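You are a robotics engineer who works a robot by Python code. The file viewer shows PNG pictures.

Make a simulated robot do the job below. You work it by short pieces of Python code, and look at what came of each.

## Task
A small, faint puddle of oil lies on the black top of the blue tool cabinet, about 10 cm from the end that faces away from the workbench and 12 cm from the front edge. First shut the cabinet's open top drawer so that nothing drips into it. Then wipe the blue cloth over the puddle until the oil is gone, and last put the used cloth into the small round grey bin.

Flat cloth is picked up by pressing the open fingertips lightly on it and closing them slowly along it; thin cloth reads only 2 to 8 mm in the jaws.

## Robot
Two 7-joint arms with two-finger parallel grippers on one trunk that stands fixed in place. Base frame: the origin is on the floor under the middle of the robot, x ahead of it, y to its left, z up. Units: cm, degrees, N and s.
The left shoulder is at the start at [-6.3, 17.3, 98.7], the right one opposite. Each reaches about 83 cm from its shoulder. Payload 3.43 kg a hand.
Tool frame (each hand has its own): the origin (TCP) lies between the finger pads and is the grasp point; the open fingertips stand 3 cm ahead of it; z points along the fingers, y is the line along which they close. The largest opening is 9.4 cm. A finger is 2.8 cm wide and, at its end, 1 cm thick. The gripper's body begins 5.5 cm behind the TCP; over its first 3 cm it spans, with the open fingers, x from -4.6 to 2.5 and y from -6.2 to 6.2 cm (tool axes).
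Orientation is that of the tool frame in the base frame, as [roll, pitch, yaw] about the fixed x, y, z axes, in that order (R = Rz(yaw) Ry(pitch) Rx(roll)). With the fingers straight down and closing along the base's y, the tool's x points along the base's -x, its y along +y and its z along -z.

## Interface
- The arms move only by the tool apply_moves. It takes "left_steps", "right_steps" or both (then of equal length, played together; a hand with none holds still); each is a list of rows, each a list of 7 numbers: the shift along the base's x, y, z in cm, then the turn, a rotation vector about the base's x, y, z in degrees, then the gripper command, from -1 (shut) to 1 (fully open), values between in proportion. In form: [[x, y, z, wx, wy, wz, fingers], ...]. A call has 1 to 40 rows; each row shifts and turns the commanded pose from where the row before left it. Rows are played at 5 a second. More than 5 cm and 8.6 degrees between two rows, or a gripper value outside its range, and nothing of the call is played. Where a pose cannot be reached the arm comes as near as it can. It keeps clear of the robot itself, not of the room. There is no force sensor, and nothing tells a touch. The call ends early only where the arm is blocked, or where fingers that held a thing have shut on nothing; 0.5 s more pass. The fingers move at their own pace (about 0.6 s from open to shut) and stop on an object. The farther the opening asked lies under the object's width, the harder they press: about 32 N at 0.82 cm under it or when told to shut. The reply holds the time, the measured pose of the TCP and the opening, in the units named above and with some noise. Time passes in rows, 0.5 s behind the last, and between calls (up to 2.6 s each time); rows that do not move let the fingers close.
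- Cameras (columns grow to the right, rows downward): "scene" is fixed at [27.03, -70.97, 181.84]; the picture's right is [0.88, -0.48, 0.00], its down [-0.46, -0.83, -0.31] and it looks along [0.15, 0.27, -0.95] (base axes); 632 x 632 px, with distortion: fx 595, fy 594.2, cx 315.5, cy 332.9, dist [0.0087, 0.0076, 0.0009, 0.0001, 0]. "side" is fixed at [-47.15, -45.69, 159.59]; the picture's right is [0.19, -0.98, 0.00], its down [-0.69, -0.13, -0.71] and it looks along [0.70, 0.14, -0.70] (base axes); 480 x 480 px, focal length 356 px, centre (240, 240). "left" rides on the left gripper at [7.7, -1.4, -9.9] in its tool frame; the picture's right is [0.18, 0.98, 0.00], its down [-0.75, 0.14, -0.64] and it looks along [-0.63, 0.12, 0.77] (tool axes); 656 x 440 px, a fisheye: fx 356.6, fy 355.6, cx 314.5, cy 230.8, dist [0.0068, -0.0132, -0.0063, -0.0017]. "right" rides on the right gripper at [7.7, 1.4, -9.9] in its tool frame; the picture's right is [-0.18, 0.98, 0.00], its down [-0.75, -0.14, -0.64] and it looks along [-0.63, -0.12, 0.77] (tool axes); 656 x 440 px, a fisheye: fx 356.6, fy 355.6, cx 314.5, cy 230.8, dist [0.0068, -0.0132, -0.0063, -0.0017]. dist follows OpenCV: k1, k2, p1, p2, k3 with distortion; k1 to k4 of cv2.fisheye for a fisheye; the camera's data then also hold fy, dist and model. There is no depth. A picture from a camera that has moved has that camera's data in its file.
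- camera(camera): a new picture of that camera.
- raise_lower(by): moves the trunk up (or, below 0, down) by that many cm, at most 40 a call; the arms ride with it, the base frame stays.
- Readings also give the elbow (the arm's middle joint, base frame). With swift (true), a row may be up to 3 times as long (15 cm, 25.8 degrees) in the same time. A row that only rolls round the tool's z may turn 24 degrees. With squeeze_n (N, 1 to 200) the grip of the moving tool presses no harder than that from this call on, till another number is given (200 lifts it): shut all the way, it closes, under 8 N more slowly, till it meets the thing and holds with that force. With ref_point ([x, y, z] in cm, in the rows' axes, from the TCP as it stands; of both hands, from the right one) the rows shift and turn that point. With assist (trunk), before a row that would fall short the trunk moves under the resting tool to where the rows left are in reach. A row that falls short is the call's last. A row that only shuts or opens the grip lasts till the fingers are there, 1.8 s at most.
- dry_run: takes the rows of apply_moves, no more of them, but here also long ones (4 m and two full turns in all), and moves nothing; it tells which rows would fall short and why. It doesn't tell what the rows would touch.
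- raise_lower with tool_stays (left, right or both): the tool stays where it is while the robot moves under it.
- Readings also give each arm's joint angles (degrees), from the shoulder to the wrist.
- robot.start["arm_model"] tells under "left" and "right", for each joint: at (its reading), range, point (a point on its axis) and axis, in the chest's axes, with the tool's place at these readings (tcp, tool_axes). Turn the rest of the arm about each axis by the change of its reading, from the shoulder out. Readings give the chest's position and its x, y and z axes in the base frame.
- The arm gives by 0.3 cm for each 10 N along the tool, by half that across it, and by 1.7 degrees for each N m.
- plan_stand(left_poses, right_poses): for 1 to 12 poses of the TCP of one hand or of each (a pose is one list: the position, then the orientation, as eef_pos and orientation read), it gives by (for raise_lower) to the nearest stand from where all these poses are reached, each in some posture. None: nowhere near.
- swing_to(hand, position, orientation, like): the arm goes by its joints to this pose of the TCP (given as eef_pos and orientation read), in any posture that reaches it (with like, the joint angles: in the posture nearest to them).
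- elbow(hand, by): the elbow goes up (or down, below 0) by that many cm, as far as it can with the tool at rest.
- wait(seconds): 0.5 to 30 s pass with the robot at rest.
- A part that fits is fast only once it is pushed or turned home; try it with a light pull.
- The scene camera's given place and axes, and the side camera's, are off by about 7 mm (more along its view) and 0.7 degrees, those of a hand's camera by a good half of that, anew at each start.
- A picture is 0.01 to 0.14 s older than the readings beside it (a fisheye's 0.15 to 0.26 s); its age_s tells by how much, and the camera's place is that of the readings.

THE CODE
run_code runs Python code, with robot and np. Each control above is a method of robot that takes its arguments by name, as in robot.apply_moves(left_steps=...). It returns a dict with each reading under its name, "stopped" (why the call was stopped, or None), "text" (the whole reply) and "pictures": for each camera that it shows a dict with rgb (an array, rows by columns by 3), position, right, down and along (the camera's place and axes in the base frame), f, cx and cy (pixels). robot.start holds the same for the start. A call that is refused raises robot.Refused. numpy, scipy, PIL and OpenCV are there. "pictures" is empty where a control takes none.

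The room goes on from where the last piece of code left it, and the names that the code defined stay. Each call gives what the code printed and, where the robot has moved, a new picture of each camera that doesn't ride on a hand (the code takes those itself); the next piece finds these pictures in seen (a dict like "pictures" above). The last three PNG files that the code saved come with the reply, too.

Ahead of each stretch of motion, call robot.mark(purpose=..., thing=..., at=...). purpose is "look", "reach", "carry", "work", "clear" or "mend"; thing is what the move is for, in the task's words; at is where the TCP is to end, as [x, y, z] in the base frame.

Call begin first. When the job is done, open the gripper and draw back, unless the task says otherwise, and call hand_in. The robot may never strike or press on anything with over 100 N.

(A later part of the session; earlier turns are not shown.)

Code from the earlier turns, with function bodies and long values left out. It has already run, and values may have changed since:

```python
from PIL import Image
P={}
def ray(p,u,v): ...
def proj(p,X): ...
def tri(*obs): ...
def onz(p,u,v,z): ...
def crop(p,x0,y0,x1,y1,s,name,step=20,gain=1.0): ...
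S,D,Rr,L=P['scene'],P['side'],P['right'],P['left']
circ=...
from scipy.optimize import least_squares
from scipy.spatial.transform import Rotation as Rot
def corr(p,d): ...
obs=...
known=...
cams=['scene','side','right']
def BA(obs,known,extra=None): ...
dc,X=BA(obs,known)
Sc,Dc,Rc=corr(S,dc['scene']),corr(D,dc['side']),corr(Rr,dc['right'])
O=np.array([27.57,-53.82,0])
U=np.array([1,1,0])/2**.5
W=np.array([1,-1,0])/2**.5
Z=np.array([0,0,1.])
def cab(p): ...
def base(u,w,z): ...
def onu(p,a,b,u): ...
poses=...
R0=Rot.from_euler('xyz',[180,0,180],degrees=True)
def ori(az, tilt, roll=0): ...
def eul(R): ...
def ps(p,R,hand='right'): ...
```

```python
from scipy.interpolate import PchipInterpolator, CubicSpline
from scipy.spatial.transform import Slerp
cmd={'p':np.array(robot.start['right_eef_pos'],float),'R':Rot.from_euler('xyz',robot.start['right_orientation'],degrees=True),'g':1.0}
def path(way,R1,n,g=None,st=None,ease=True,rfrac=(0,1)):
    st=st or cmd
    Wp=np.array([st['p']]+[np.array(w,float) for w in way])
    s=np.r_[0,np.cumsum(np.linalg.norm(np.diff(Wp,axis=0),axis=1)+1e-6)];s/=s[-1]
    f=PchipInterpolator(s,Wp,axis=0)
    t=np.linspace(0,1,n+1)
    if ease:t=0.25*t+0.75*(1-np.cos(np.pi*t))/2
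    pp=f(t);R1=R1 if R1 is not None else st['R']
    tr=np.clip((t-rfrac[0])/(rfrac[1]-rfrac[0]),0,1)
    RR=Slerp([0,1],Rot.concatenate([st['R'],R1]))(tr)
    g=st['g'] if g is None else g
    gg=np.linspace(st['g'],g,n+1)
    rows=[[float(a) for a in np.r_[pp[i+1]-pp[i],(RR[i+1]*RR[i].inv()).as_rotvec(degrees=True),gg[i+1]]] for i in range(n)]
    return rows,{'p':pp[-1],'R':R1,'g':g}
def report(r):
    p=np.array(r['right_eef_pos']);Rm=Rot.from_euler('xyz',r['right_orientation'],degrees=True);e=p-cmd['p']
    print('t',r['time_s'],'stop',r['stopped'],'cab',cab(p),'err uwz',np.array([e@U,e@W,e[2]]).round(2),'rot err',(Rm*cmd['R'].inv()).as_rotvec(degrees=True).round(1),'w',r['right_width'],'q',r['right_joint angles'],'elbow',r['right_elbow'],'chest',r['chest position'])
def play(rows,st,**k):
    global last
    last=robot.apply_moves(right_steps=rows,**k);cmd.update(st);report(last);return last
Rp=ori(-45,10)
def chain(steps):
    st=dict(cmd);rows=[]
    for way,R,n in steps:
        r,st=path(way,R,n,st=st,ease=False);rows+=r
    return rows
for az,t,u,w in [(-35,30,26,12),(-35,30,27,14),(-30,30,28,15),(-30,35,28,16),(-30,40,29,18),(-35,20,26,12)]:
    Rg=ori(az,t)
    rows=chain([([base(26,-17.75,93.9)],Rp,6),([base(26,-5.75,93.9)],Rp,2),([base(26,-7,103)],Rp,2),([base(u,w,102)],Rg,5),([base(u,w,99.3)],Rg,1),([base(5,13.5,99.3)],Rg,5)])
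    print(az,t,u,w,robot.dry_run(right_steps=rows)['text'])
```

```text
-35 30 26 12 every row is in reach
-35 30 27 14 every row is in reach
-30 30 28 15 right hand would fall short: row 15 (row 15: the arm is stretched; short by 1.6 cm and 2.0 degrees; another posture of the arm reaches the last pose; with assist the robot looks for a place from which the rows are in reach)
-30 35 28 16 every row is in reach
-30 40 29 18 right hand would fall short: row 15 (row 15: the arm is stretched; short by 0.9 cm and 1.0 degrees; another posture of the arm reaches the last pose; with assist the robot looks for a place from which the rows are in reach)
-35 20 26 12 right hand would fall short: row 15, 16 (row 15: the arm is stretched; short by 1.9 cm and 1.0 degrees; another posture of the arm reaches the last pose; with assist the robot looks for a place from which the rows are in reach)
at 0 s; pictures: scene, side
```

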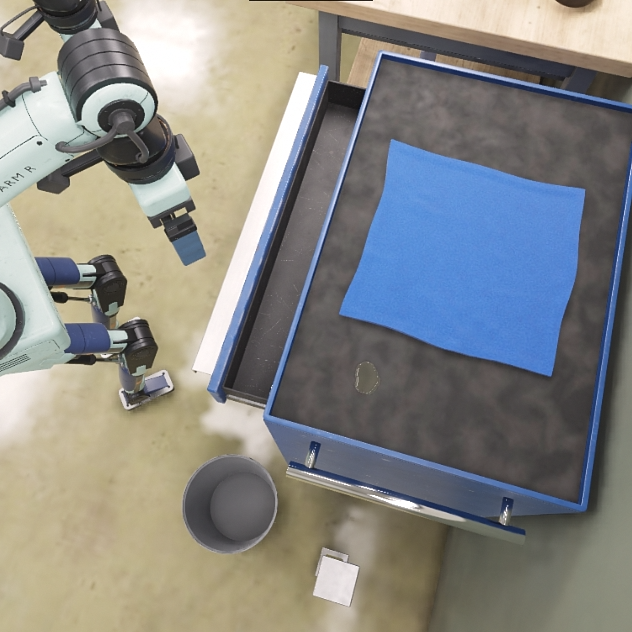

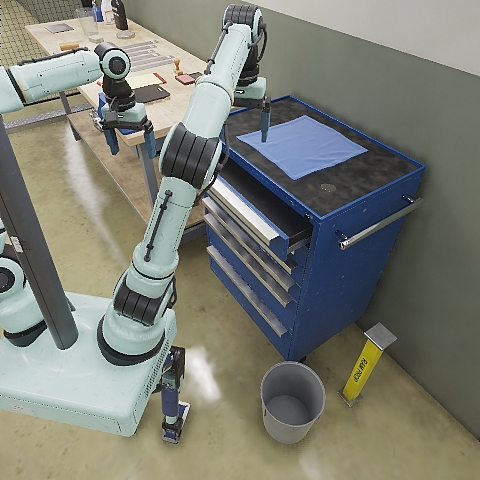

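```python
tgt=base(24,-17.6,93.9)
rows,st=path([base(22,-17.5,104),tgt],Rp,12,rfrac=(0,0.85))
print(np.array(rows).round(1)); d=robot.dry_run(right_steps=rows)['text'];print(d)
if d.startswith('every'):
    robot.mark(purpose='reach',thing='top drawer',at=[float(a) for a in tgt])
    r=play(rows,st)
    P1={c:robot.camera(camera=c)['pictures'][c] for c in ['right','left','scene','side']}
    Image.fromarray(P1['right']['rgb']).save('a.png');Image.fromarray(P1['left']['rgb']).save('b.png')
```

```text
[[ 0.1  0.4 -0.9 -0.2 -0.4 -1.8  1. ]
 [ 0.2  0.7 -1.5 -0.3 -0.7 -3.1  1. ]
 [ 0.3  0.9 -2.1 -0.4 -0.9 -4.2  1. ]
 [ 0.3  1.1 -2.6 -0.4 -1.1 -5.2  1. ]
 [ 0.4  1.1 -2.9 -0.5 -1.2 -5.9  1. ]
 [ 0.4  1.  -3.2 -0.5 -1.3 -6.2  1. ]
 [ 0.4  0.8 -3.2 -0.5 -1.3 -6.2  1. ]
 [ 0.4  0.6 -3.  -0.5 -1.2 -5.9  1. ]
 [ 0.4  0.4 -2.7 -0.4 -1.1 -5.2  1. ]
 [ 0.3  0.3 -2.2 -0.1 -0.3 -1.2  1. ]
 [ 0.2  0.2 -1.6  0.   0.   0.   1. ]
 [ 0.1  0.1 -0.9  0.   0.   0.   1. ]]
every row is in reach
t 3.0 stop None cab [ 24.06 -17.51  93.68] err uwz [ 0.06  0.09 -0.22] rot err [0.3 0.  0. ] w 9.38 q [2.9, 3.4, 8.0, 115.0, -36.2, 52.3, 68.0] elbow [3.49, -27.91, 127.68] chest [-9.23, -0.05, 99.23]
at 3 s; pictures: scene, side, a.png, b.png
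```

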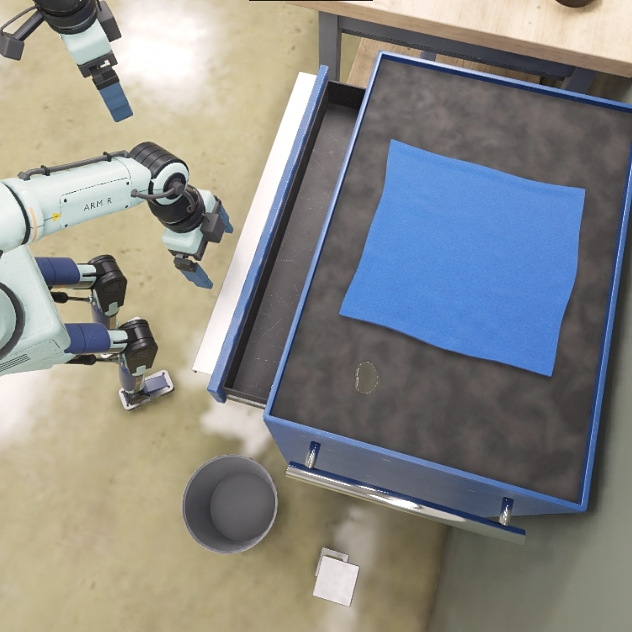

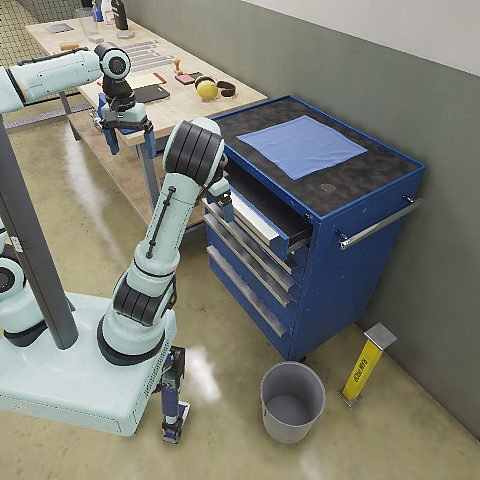

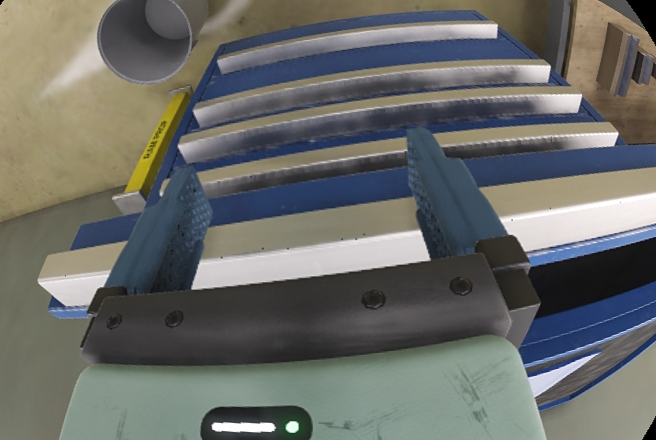

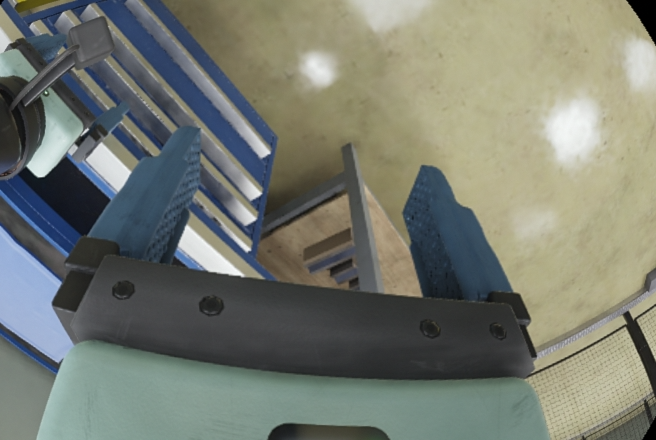

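```python
R1=P1['right'];R1c=corr(R1,dc['right'])
print(R1['position'],R1['age_s'])
def onw(p,a,b,w):
    o,d=ray(p,a,b);t=(w-(o-O)@W)/(d@W);return cab(o+t*d)
for a,b in [(300,244),(300,209),(38,281),(48,254)]:print(onw(R1c,a,b,-13.85))
crop(R1,20,180,240,330,5,'a.png')
crop(P1['scene'],160,180,260,300,8,'b.png',step=10)
crop(P1['side'],200,160,330,300,7,'c.png',step=10)
def toolpt(r,x,y,z):return np.array(r['right_eef_pos'])+Rot.from_euler('xyz',r['right_orientation'],degrees=True).apply([x,y,z])
for x in (-1.4,1.4):
    for y in (-5.7,-4.7,4.7,5.7):print(x,y,cab(toolpt(r,x,y,3)),proj(Sc,toolpt(r,x,y,3)).round(1),proj(Dc,toolpt(r,x,y,3)).round(1))
r1=r
```

```text
[ 26.58 -16.95 102.28] 0.186
[ 23.27 -13.85  92.29]
[ 23.28 -13.85  89.94]
[  4.66 -13.85  92.58]
[  4.49 -13.85  90.22]
-1.4 -5.7 [ 18.37 -15.61  90.94] [[211.8 288.9]] [[235.  218.5]]
-1.4 -4.7 [ 19.37 -15.61  90.95] [[213.8 283.4]] [[233.1 216.7]]
-1.4 4.7 [ 28.77 -15.62  90.98] [[231.9 233.7]] [[216.4 200.2]]
-1.4 5.7 [ 29.77 -15.62  90.98] [[233.8 228.5]] [[214.8 198.6]]
1.4 -5.7 [ 18.37 -18.37  90.47] [[196.5 285.7]] [[227.2 223.3]]
1.4 -4.7 [ 19.37 -18.37  90.47] [[198.5 280.3]] [[225.3 221.4]]
1.4 4.7 [ 28.77 -18.38  90.5 ] [[216.9 231. ]] [[208.9 204.6]]
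1.4 5.7 [ 29.77 -18.38  90.51] [[218.8 225.9]] [[207.2 202.9]]
at 3 s; pictures: a.png, b.png, c.png
```

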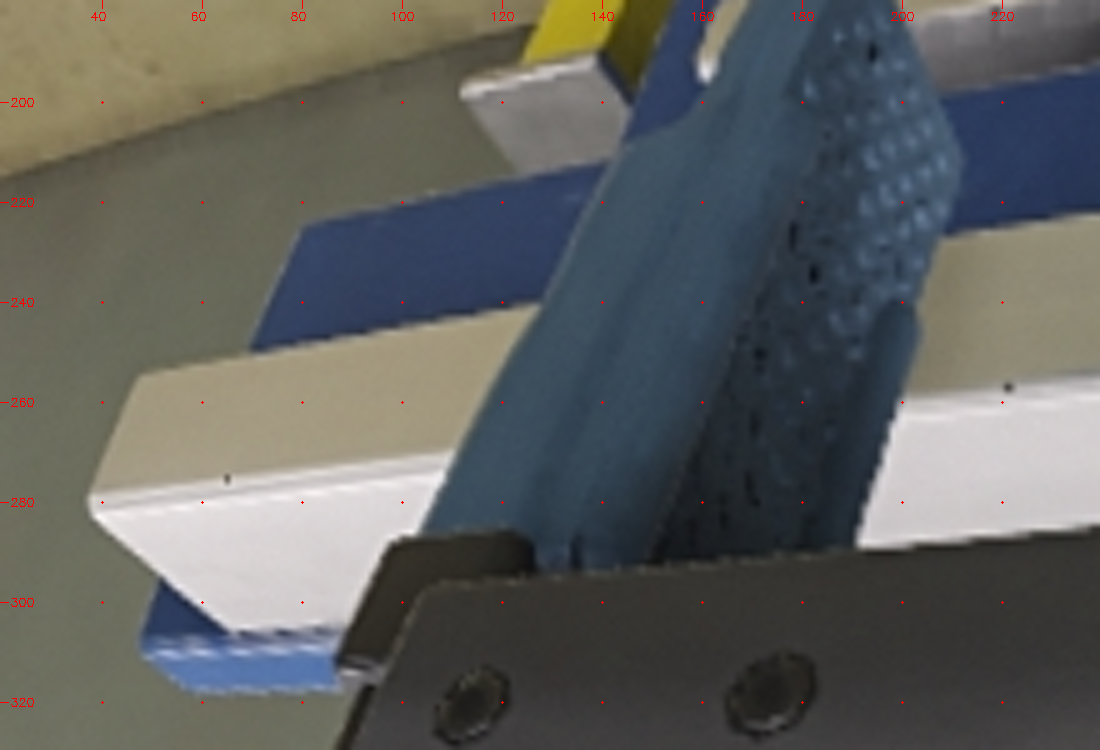

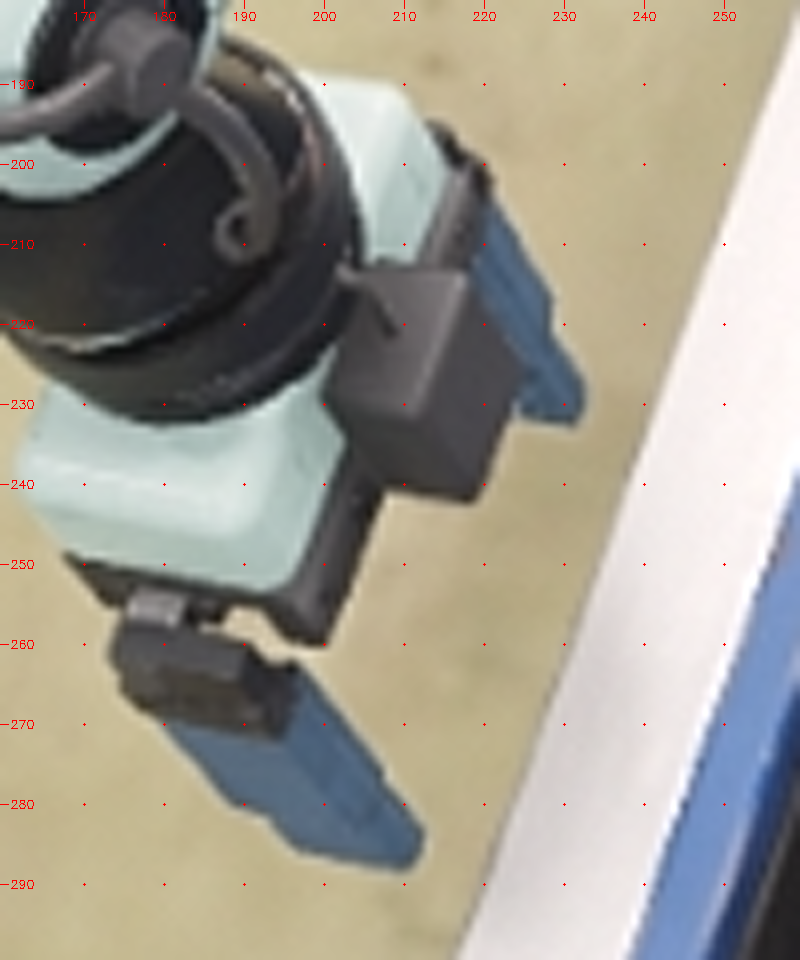

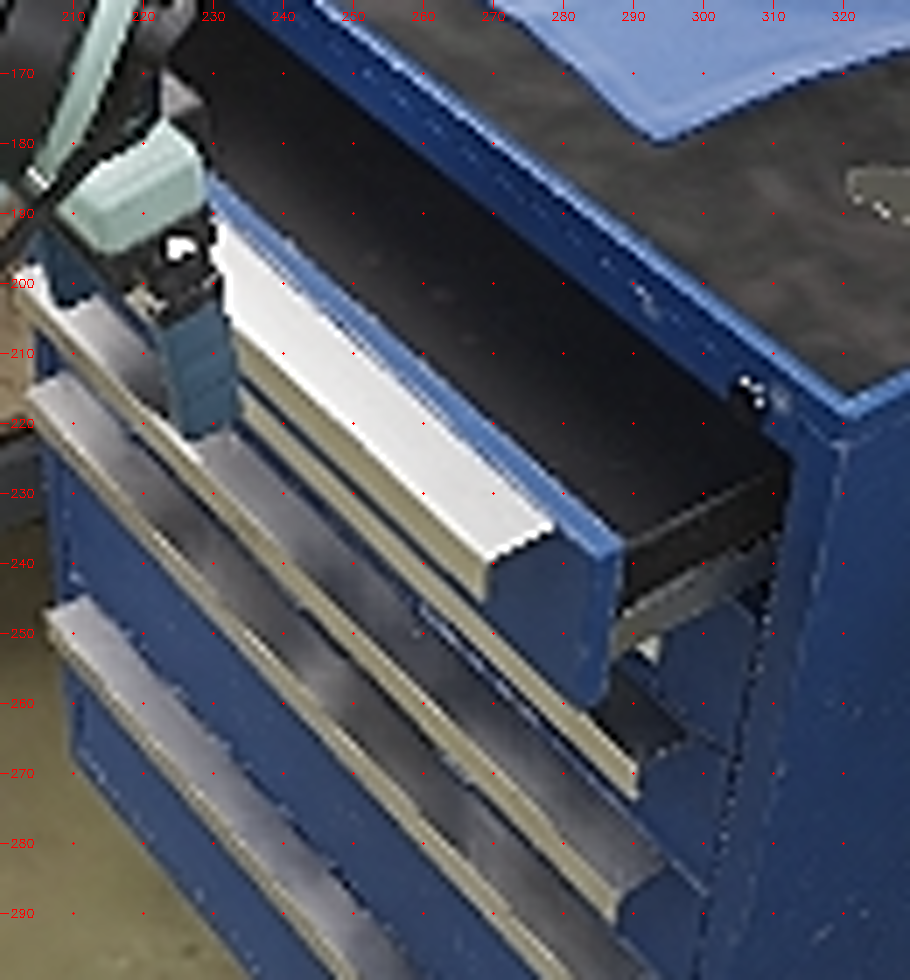

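```python
tgt=base(24,-5.8,94.0)
rows,st=path([tgt],None,14)
robot.mark(purpose='work',thing='top drawer',at=[float(a) for a in tgt])
r=play(rows,st)
P2={c:robot.camera(camera=c)['pictures'][c] for c in ['right','left','scene','side']}
Image.fromarray(P2['right']['rgb']).resize((1312,880),Image.BICUBIC).save('a.png')
crop(P2['scene'],220,40,420,440,3,'b.png')
crop(P2['side'],200,160,330,300,7,'c.png',step=10)
```

```text
t 6.1 stop None cab [23.99 -5.79 93.91] err uwz [-0.01  0.01 -0.09] rot err [0.4 0.  0.1] w 9.38 q [9.8, 15.7, 4.4, 90.6, -30.3, 57.4, 49.8] elbow [9.85, -29.55, 124.21] chest [-9.24, -0.05, 99.23]
at 6 s; pictures: scene, side, a.png, b.png, c.png
```

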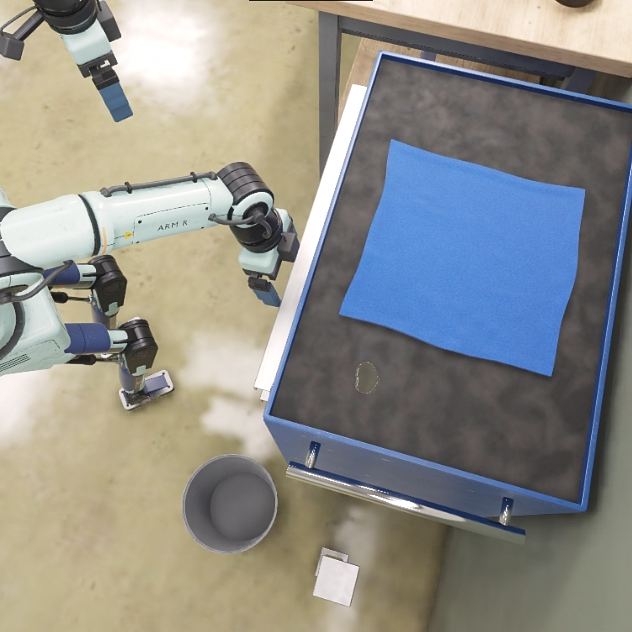

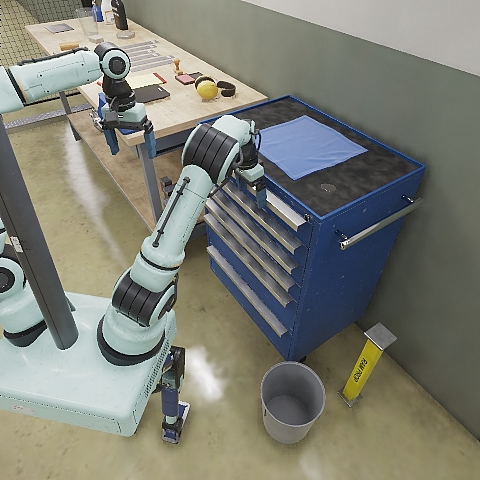

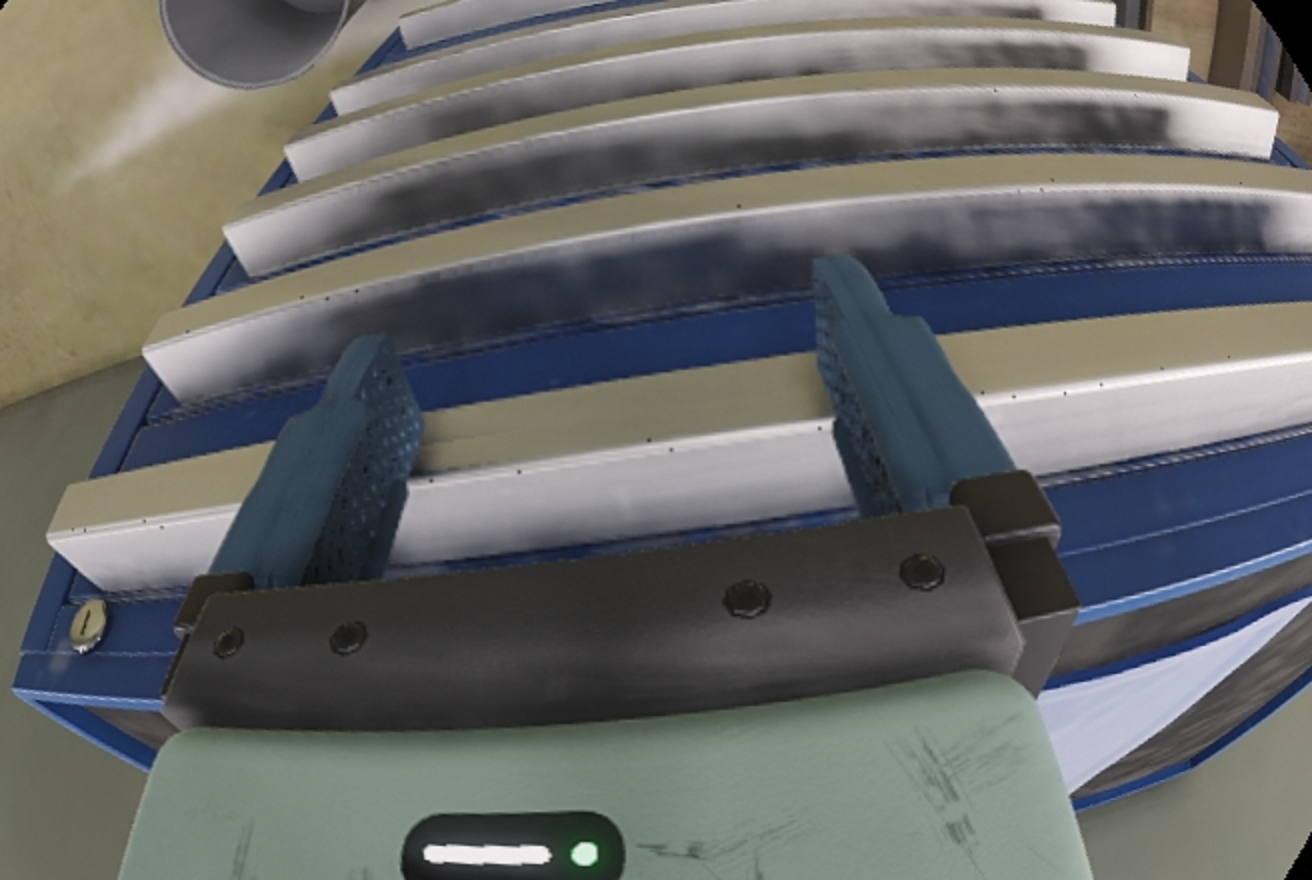

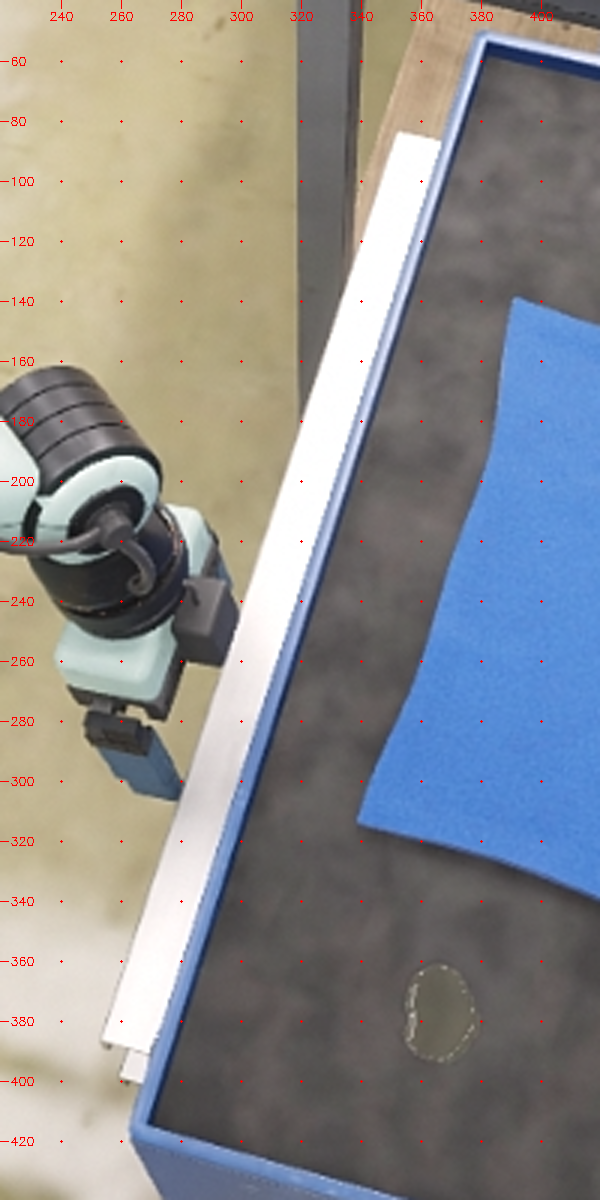

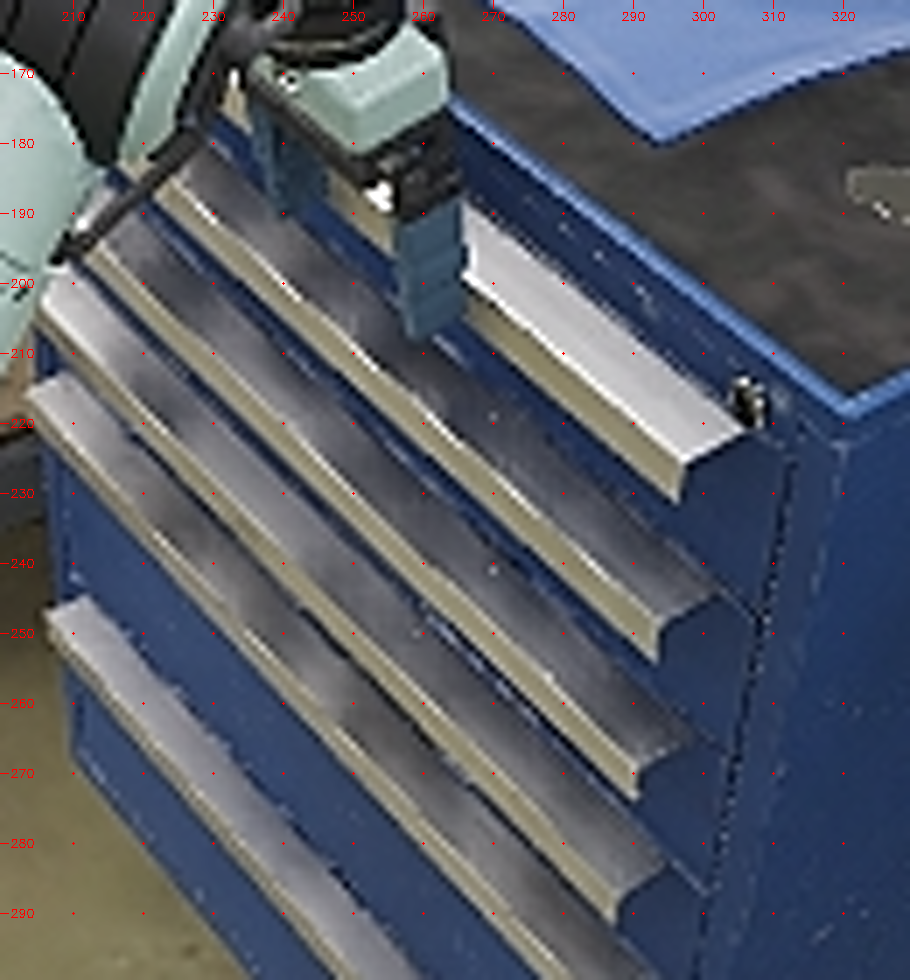

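```python
R2c=corr(P2['right'],dc['right'])
for nm,a,b,c,d in [('h1',296.7,225.7,23.3,269.3),('h2',293.3,248.5,70.5,175.5),('h3',290.4,269,110.8,114.8),('h4',287.7,286.5,141.5,75)]:
    print(nm,onu(Dc,a,b,4.4),onu(R2c,c,d,4.4),cab(tri((Dc,a,b),(R2c,c,d))[0]))
print(cab(onz(Sc,253,386.5,92.57)),cab(onz(Sc,352,83.5,92.57)),cab(onz(Sc,259.5,399,83.3)))
crop(P2['right'],0,160,120,360,6,'a.png',gain=1.6)
```

```text
h1 [ 4.4  -4.14 92.72] [ 4.4  -3.6  92.66] [ 4.57 -3.84 92.63]
h2 [ 4.4  -4.11 83.51] [ 4.4  -3.68 83.35] [ 4.53 -3.85 83.39]
h3 [ 4.4  -4.01 74.1 ] [ 4.4  -3.65 74.08] [ 4.45 -3.8  74.05]
h4 [ 4.4  -4.02 65.15] [ 4.4  -3.63 64.83] [ 4.51 -3.78 64.95]
[ 4.38 -3.86 92.57] [62.53 -3.78 92.57] [ 4.36 -3.76 83.3 ]
at 6 s; pictures: a.png
```

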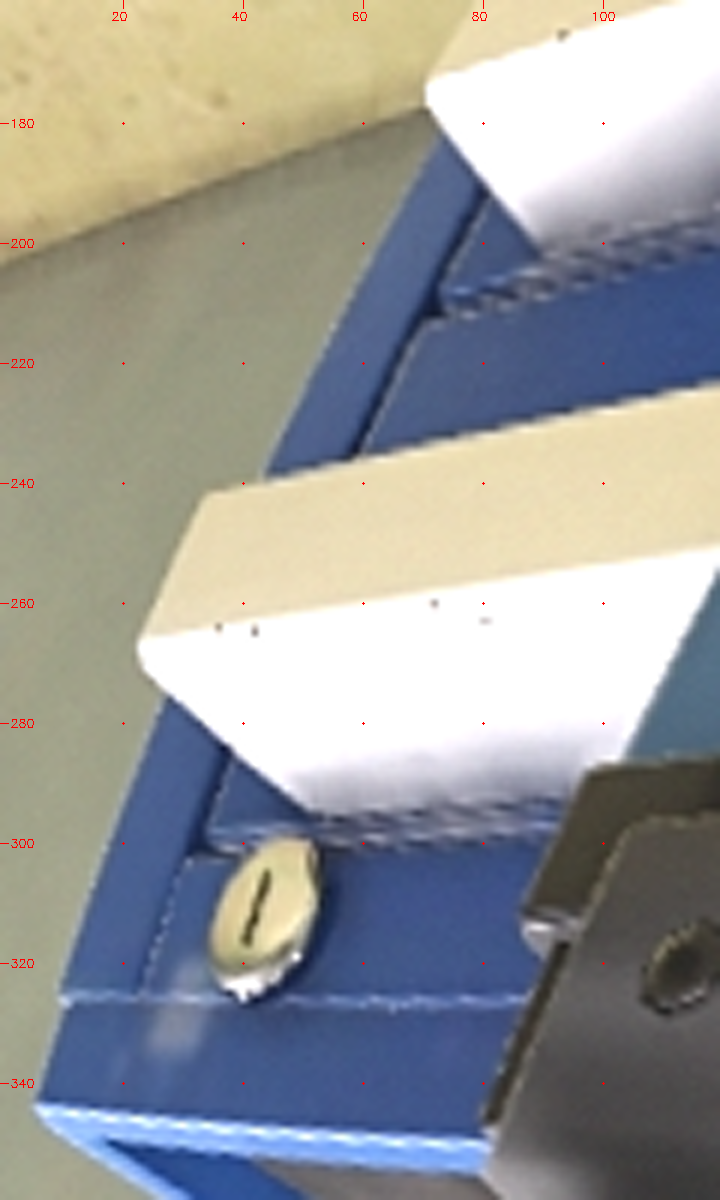

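```python
Rg=ori(-40,32)
tgt=base(26.5,12.6,101.0)
rows,st=path([base(24.1,-6.8,98.5),base(24.6,-3,103.2),base(25.8,7,103.4),tgt],Rg,14,rfrac=(0.15,0.95))
print(np.array(rows).round(1)); d=robot.dry_run(right_steps=rows)['text'];print(d)
if d.startswith('every'):
    robot.mark(purpose='reach',thing='blue cloth',at=[float(a) for a in base(26.5,12.6,99.3)])
    r=play(rows,st)
    P3={c:robot.camera(camera=c)['pictures'][c] for c in ['right','left','scene','side']}
    Image.fromarray(P3['right']['rgb']).resize((1312,880),Image.BICUBIC).save('a.png')
    crop(P3['scene'],300,180,460,400,5,'b.png')
    crop(P3['side'],220,90,350,230,7,'c.png',step=10)
```

```text
[[-0.3  0.3  0.8  0.   0.   0.   1. ]
 [-0.3  0.3  1.2  0.   0.   0.   1. ]
 [-0.1  0.2  1.6  0.   0.   0.   1. ]
 [ 0.2 -0.1  1.9 -1.2 -1.3  0.4  1. ]
 [ 1.2 -0.9  2.3 -1.7 -1.8  0.5  1. ]
 [ 1.7 -1.3  1.3 -1.8 -2.   0.6  1. ]
 [ 1.9 -1.5  0.1 -1.9 -2.1  0.6  1. ]
 [ 2.2 -1.8  0.1 -1.9 -2.1  0.6  1. ]
 [ 2.2 -1.7  0.  -1.8 -2.   0.6  1. ]
 [ 1.9 -1.5 -0.  -1.7 -1.8  0.5  1. ]
 [ 1.5 -1.2 -0.5 -1.4 -1.6  0.5  1. ]
 [ 1.2 -0.9 -0.8 -1.2 -1.3  0.4  1. ]
 [ 0.9 -0.7 -0.7 -0.4 -0.5  0.1  1. ]
 [ 0.5 -0.4 -0.4  0.   0.   0.   1. ]]
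every row is in reach
t 9.4 stop None cab [ 26.61  12.51 100.73] err uwz [ 0.11 -0.09 -0.27] rot err [ 0.1 -0.1  0.2] w 9.38 q [11.6, 35.8, 3.1, 44.4, -36.4, 59.5, 32.7] elbow [17.96, -29.44, 116.29] chest [-9.23, -0.05, 99.23]
at 9 s; pictures: scene, side, a.png, b.png, c.png
```

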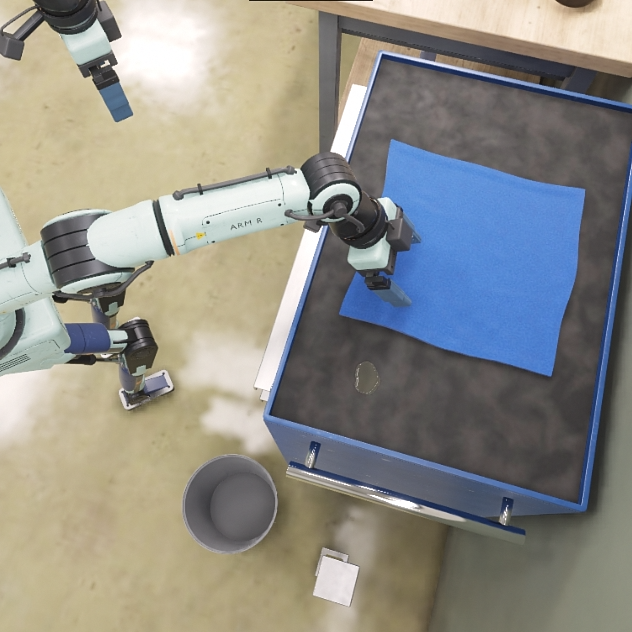

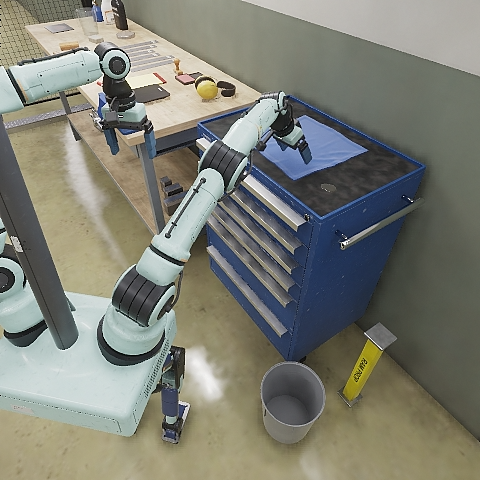

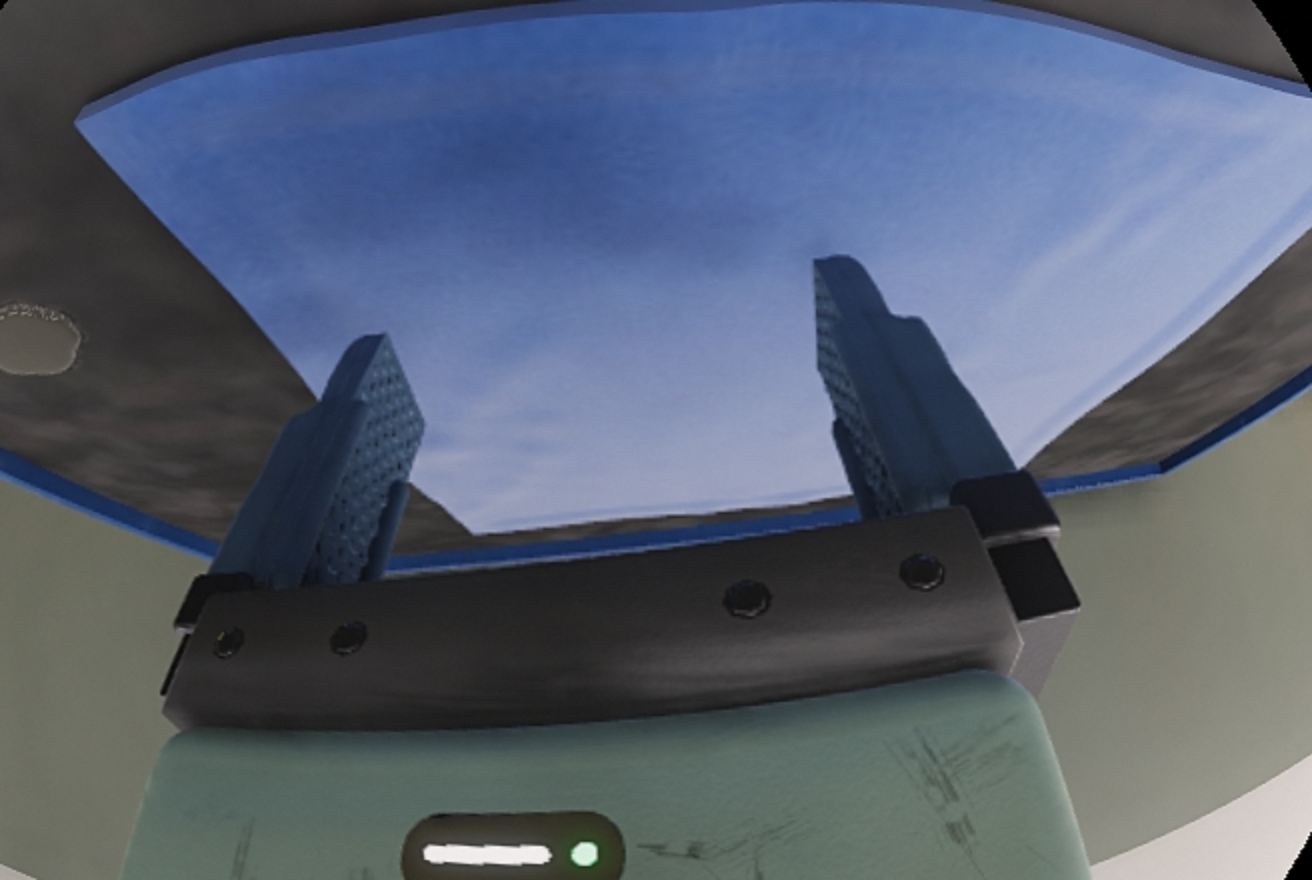

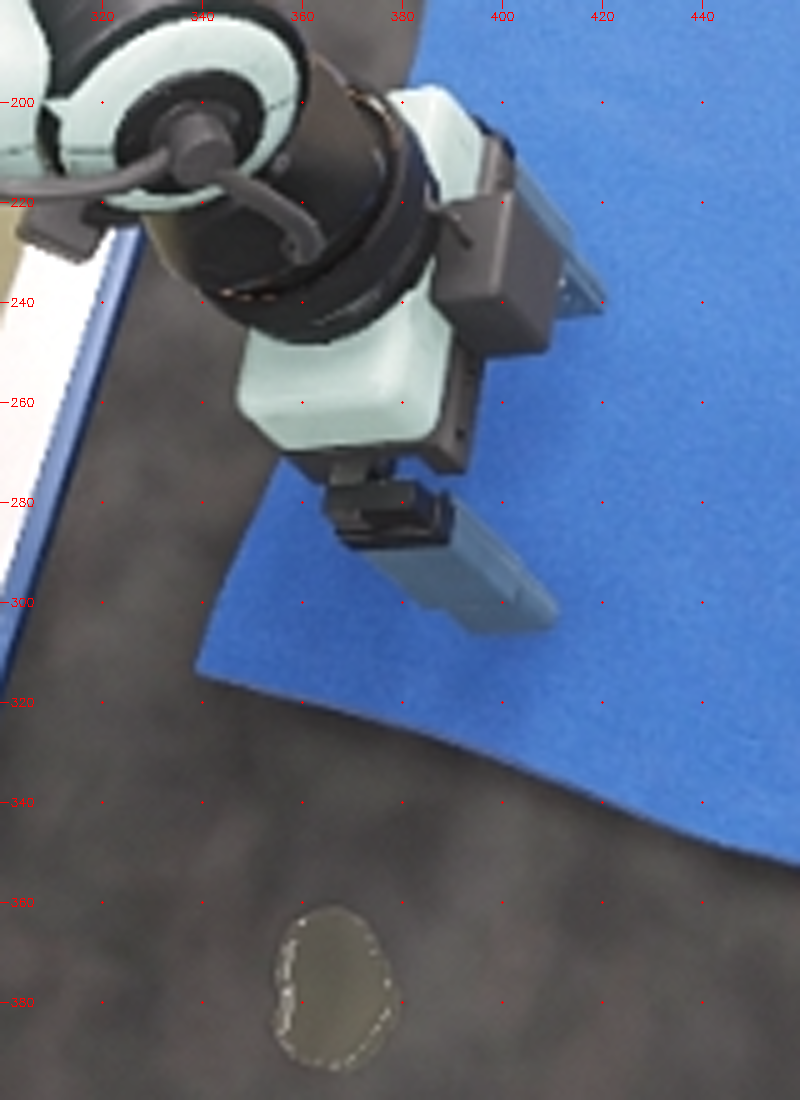

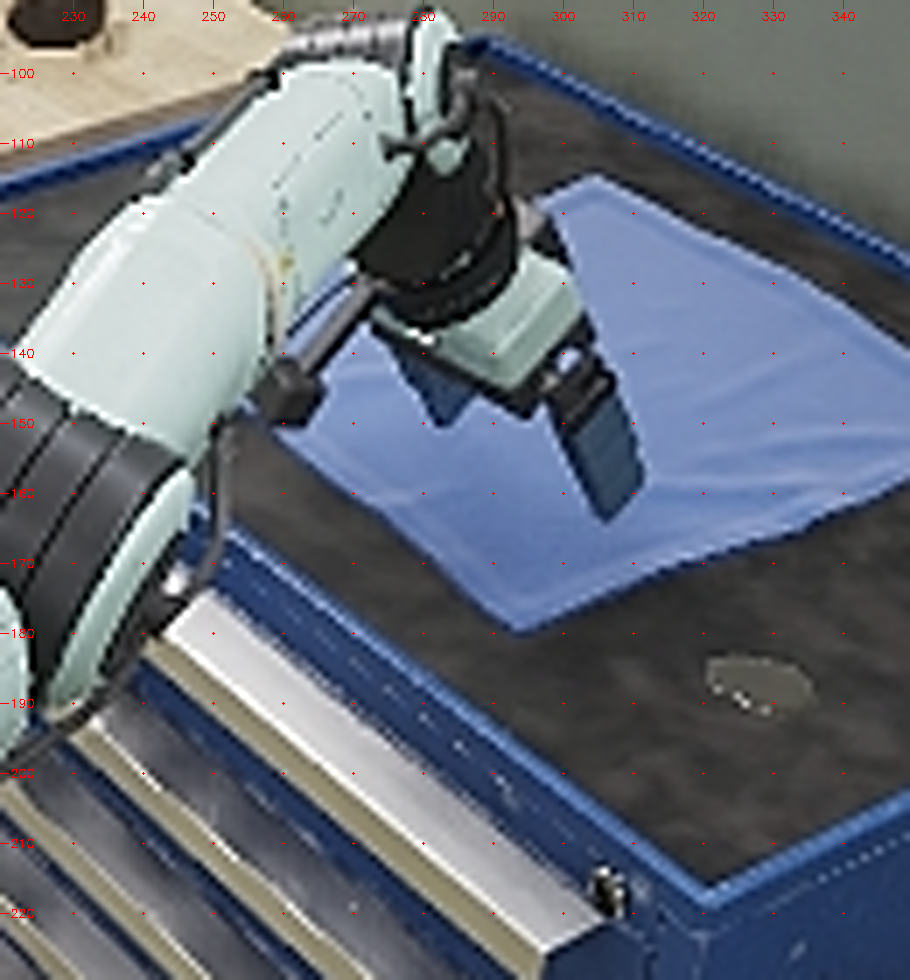

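```python
R3=P3['right'];R3c=corr(R3,dc['right']);r3=r
print(cab(tri((Sc,339,314),(R3c,37,61.5))[0]),cab(tri((Sc,551,375.5),(R3c,235.5,267))[0]),cab(tri((Sc,367,361),(R3c,40,167))[0]))
obs2={k:list(v) for k,v in obs.items()}
obs2['cnf'].append(('right',R3,37,61.5));obs2['cnb'].append(('right',R3,235.5,267))
obs2['hno'].append(('right',R1,37.5,281.5))
obs2['h1']=[('side',D,296.7,225.7),('right',P2['right'],23.3,269.3),('scene',S,253,386.5)]
obs2['h2']=[('side',D,293.3,248.5),('right',P2['right'],70.5,175.5),('scene',S,259.5,399)]
known2=known+[('side',D,306,164,toolpt(r3,1.35,-5.6,2.95)),('scene',S,402.5,305.8,toolpt(r3,0,-5.6,2.95)),('scene',S,203.8,287.2,toolpt(r1,0,-5.6,2.95))]
dc2,X2=BA(obs2,known2)
print(cab(toolpt(r3,1.4,-5.2,3)),cab(toolpt(r3,1.4,5.2,3)),cab(X2['pud']))
```

```text
[18.02  5.99 96.24] [17.15 38.06 96.42] [12.31 12.18 96.11]
known scene [-0.8 -0.4]
known side [-0.4  0.1]
known side [-0.9  0.4]
known side [-0.2  0.4]
known right [0.2 0.4]
known right [ 1.9 -0. ]
known right [2.4 1.6]
known right [-3.4  1.5]
known side [-0.1  0.6]
known scene [-1.3 -0.7]
known scene [ 0.2 -0.3]
scene [-0.24 -0.37  0.69 -0.08 -0.27  0.35]
side [ 0.08  0.23 -0.56 -0.03  0.21  0.1 ]
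right [ 0.51  0.2  -0.93 -0.26  0.39 -0.12]
tnf [ 27.57 -53.85  96.83] [0.11 0.11 0.18]
tnb [ 59.4  -85.64  96.82] [0.19 0.19 0.19]
cnf [ 44.56 -45.33  96.24] [0.08 0.09 0.11]
cnb [ 66.63 -68.68  96.46] [0.13 0.17 0.13]
cfb [ 89.81 -45.91  96.37] [0.3  0.2  0.24]
cff [ 67.54 -22.43  96.32] [0.23 0.2  0.23]
pud [ 43.07 -55.71  96.19] [0.14 0.13 0.16]
dno [ 21.72 -45.1   93.27] [0.11 0.1  0.22]
hno [ 20.9  -40.94  92.61] [0.08 0.1  0.1 ]
hni [ 23.16 -43.22  92.95] [0.11 0.1  0.22]
hfo [62.19  0.15 92.62] [0.21 0.21 0.14]
p1 [ 24.58 -75.88  50.33] [0.22 0.22 0.48]
p2 [ 30.11 -81.37  50.29] [0.23 0.24 0.49]
pb [ 24.67 -76.05   0.89] [0.35 0.33 0.46]
h1 [ 28.05 -48.03  92.76] [0.09 0.12 0.11]
h2 [ 28.03 -48.07  83.43] [0.1  0.13 0.14]
[21.48 13.38 97.43] [31.83 12.44 97.46] [ 9.62 12.29 96.19]
at 9 s; pictures: none, as the robot has not moved
```

```python
tgt=cmd['p']+[0,0,-1.5]
rows,st=path([tgt],None,4)
robot.mark(purpose='reach',thing='blue cloth',at=[float(a) for a in tgt])
r=play(rows,st)
q=robot.camera(camera='right')['pictures']['right'];Image.fromarray(q['rgb']).resize((1312,880),Image.BICUBIC).save('a.png')
```

```text
t 10.6 stop None cab [26.63 12.6  99.63] err uwz [0.13 0.   0.13] rot err [ 0.  -0.1  0.1] w 9.38 q [11.9, 35.6, 2.6, 47.4, -36.8, 56.8, 34.1] elbow [18.08, -29.87, 116.37] chest [-9.25, -0.03, 99.23]
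at 11 s; pictures: scene, side, a.png
```

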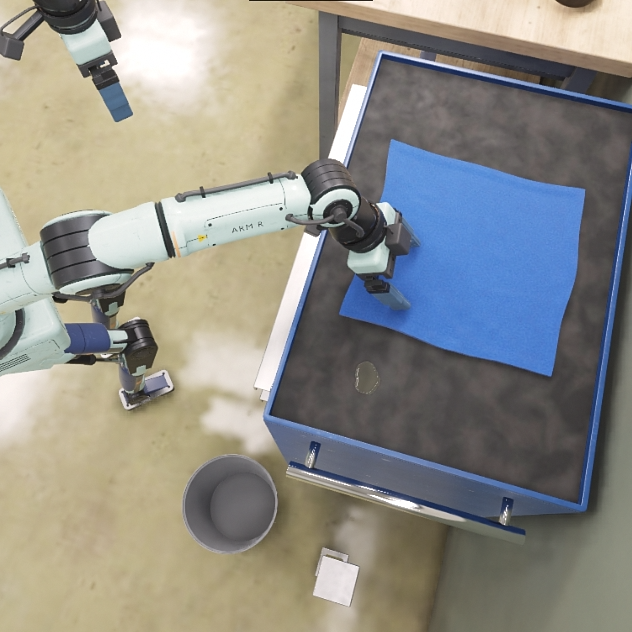

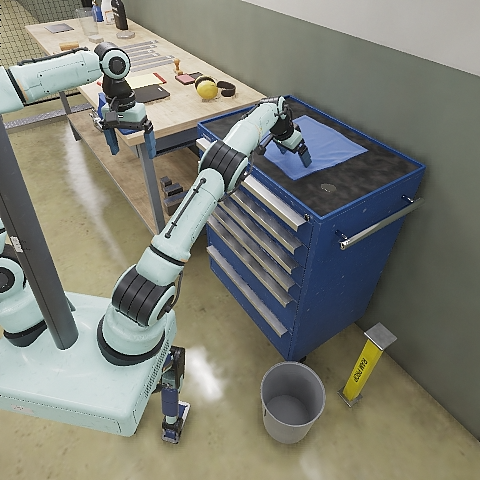

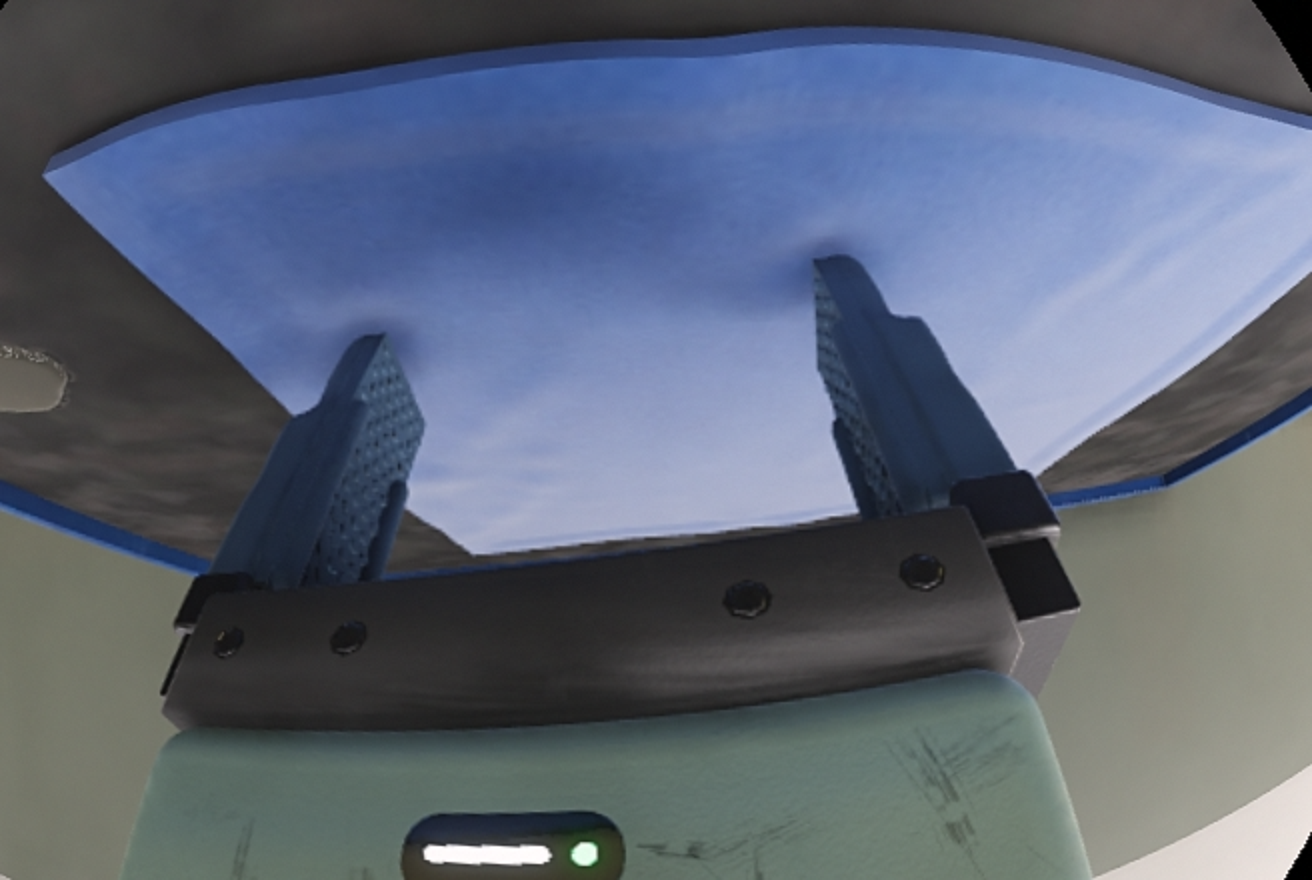

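```python
rows=[[0,0,0,0,0,0,float(g)] for g in np.linspace(1,-1,13)[1:]]
robot.mark(purpose='reach',thing='blue cloth',at=[float(a) for a in cmd['p']])
r=play(rows,{'g':-1.0})
def look(box=(240,120,632,520),s=2.5):
    global Q
    Q={c:robot.camera(camera=c)['pictures'][c] for c in ['right','scene','side']}
    Image.fromarray(Q['right']['rgb']).resize((1312,880),Image.BICUBIC).save('a.png')
    crop(Q['scene'],*box,s,'b.png',step=40)
    crop(Q['side'],220,80,440,250,5,'c.png',step=40)
look()
```

```text
t 15.7 stop None cab [26.59 12.66 99.64] err uwz [0.09 0.06 0.14] rot err [ 0.  -0.1  0.4] w 0.78 q [12.0, 35.6, 2.6, 47.2, -36.6, 56.9, 33.6] elbow [18.08, -29.87, 116.37] chest [-9.25, -0.04, 99.22]
at 16 s; pictures: scene, side, a.png, b.png, c.png
```

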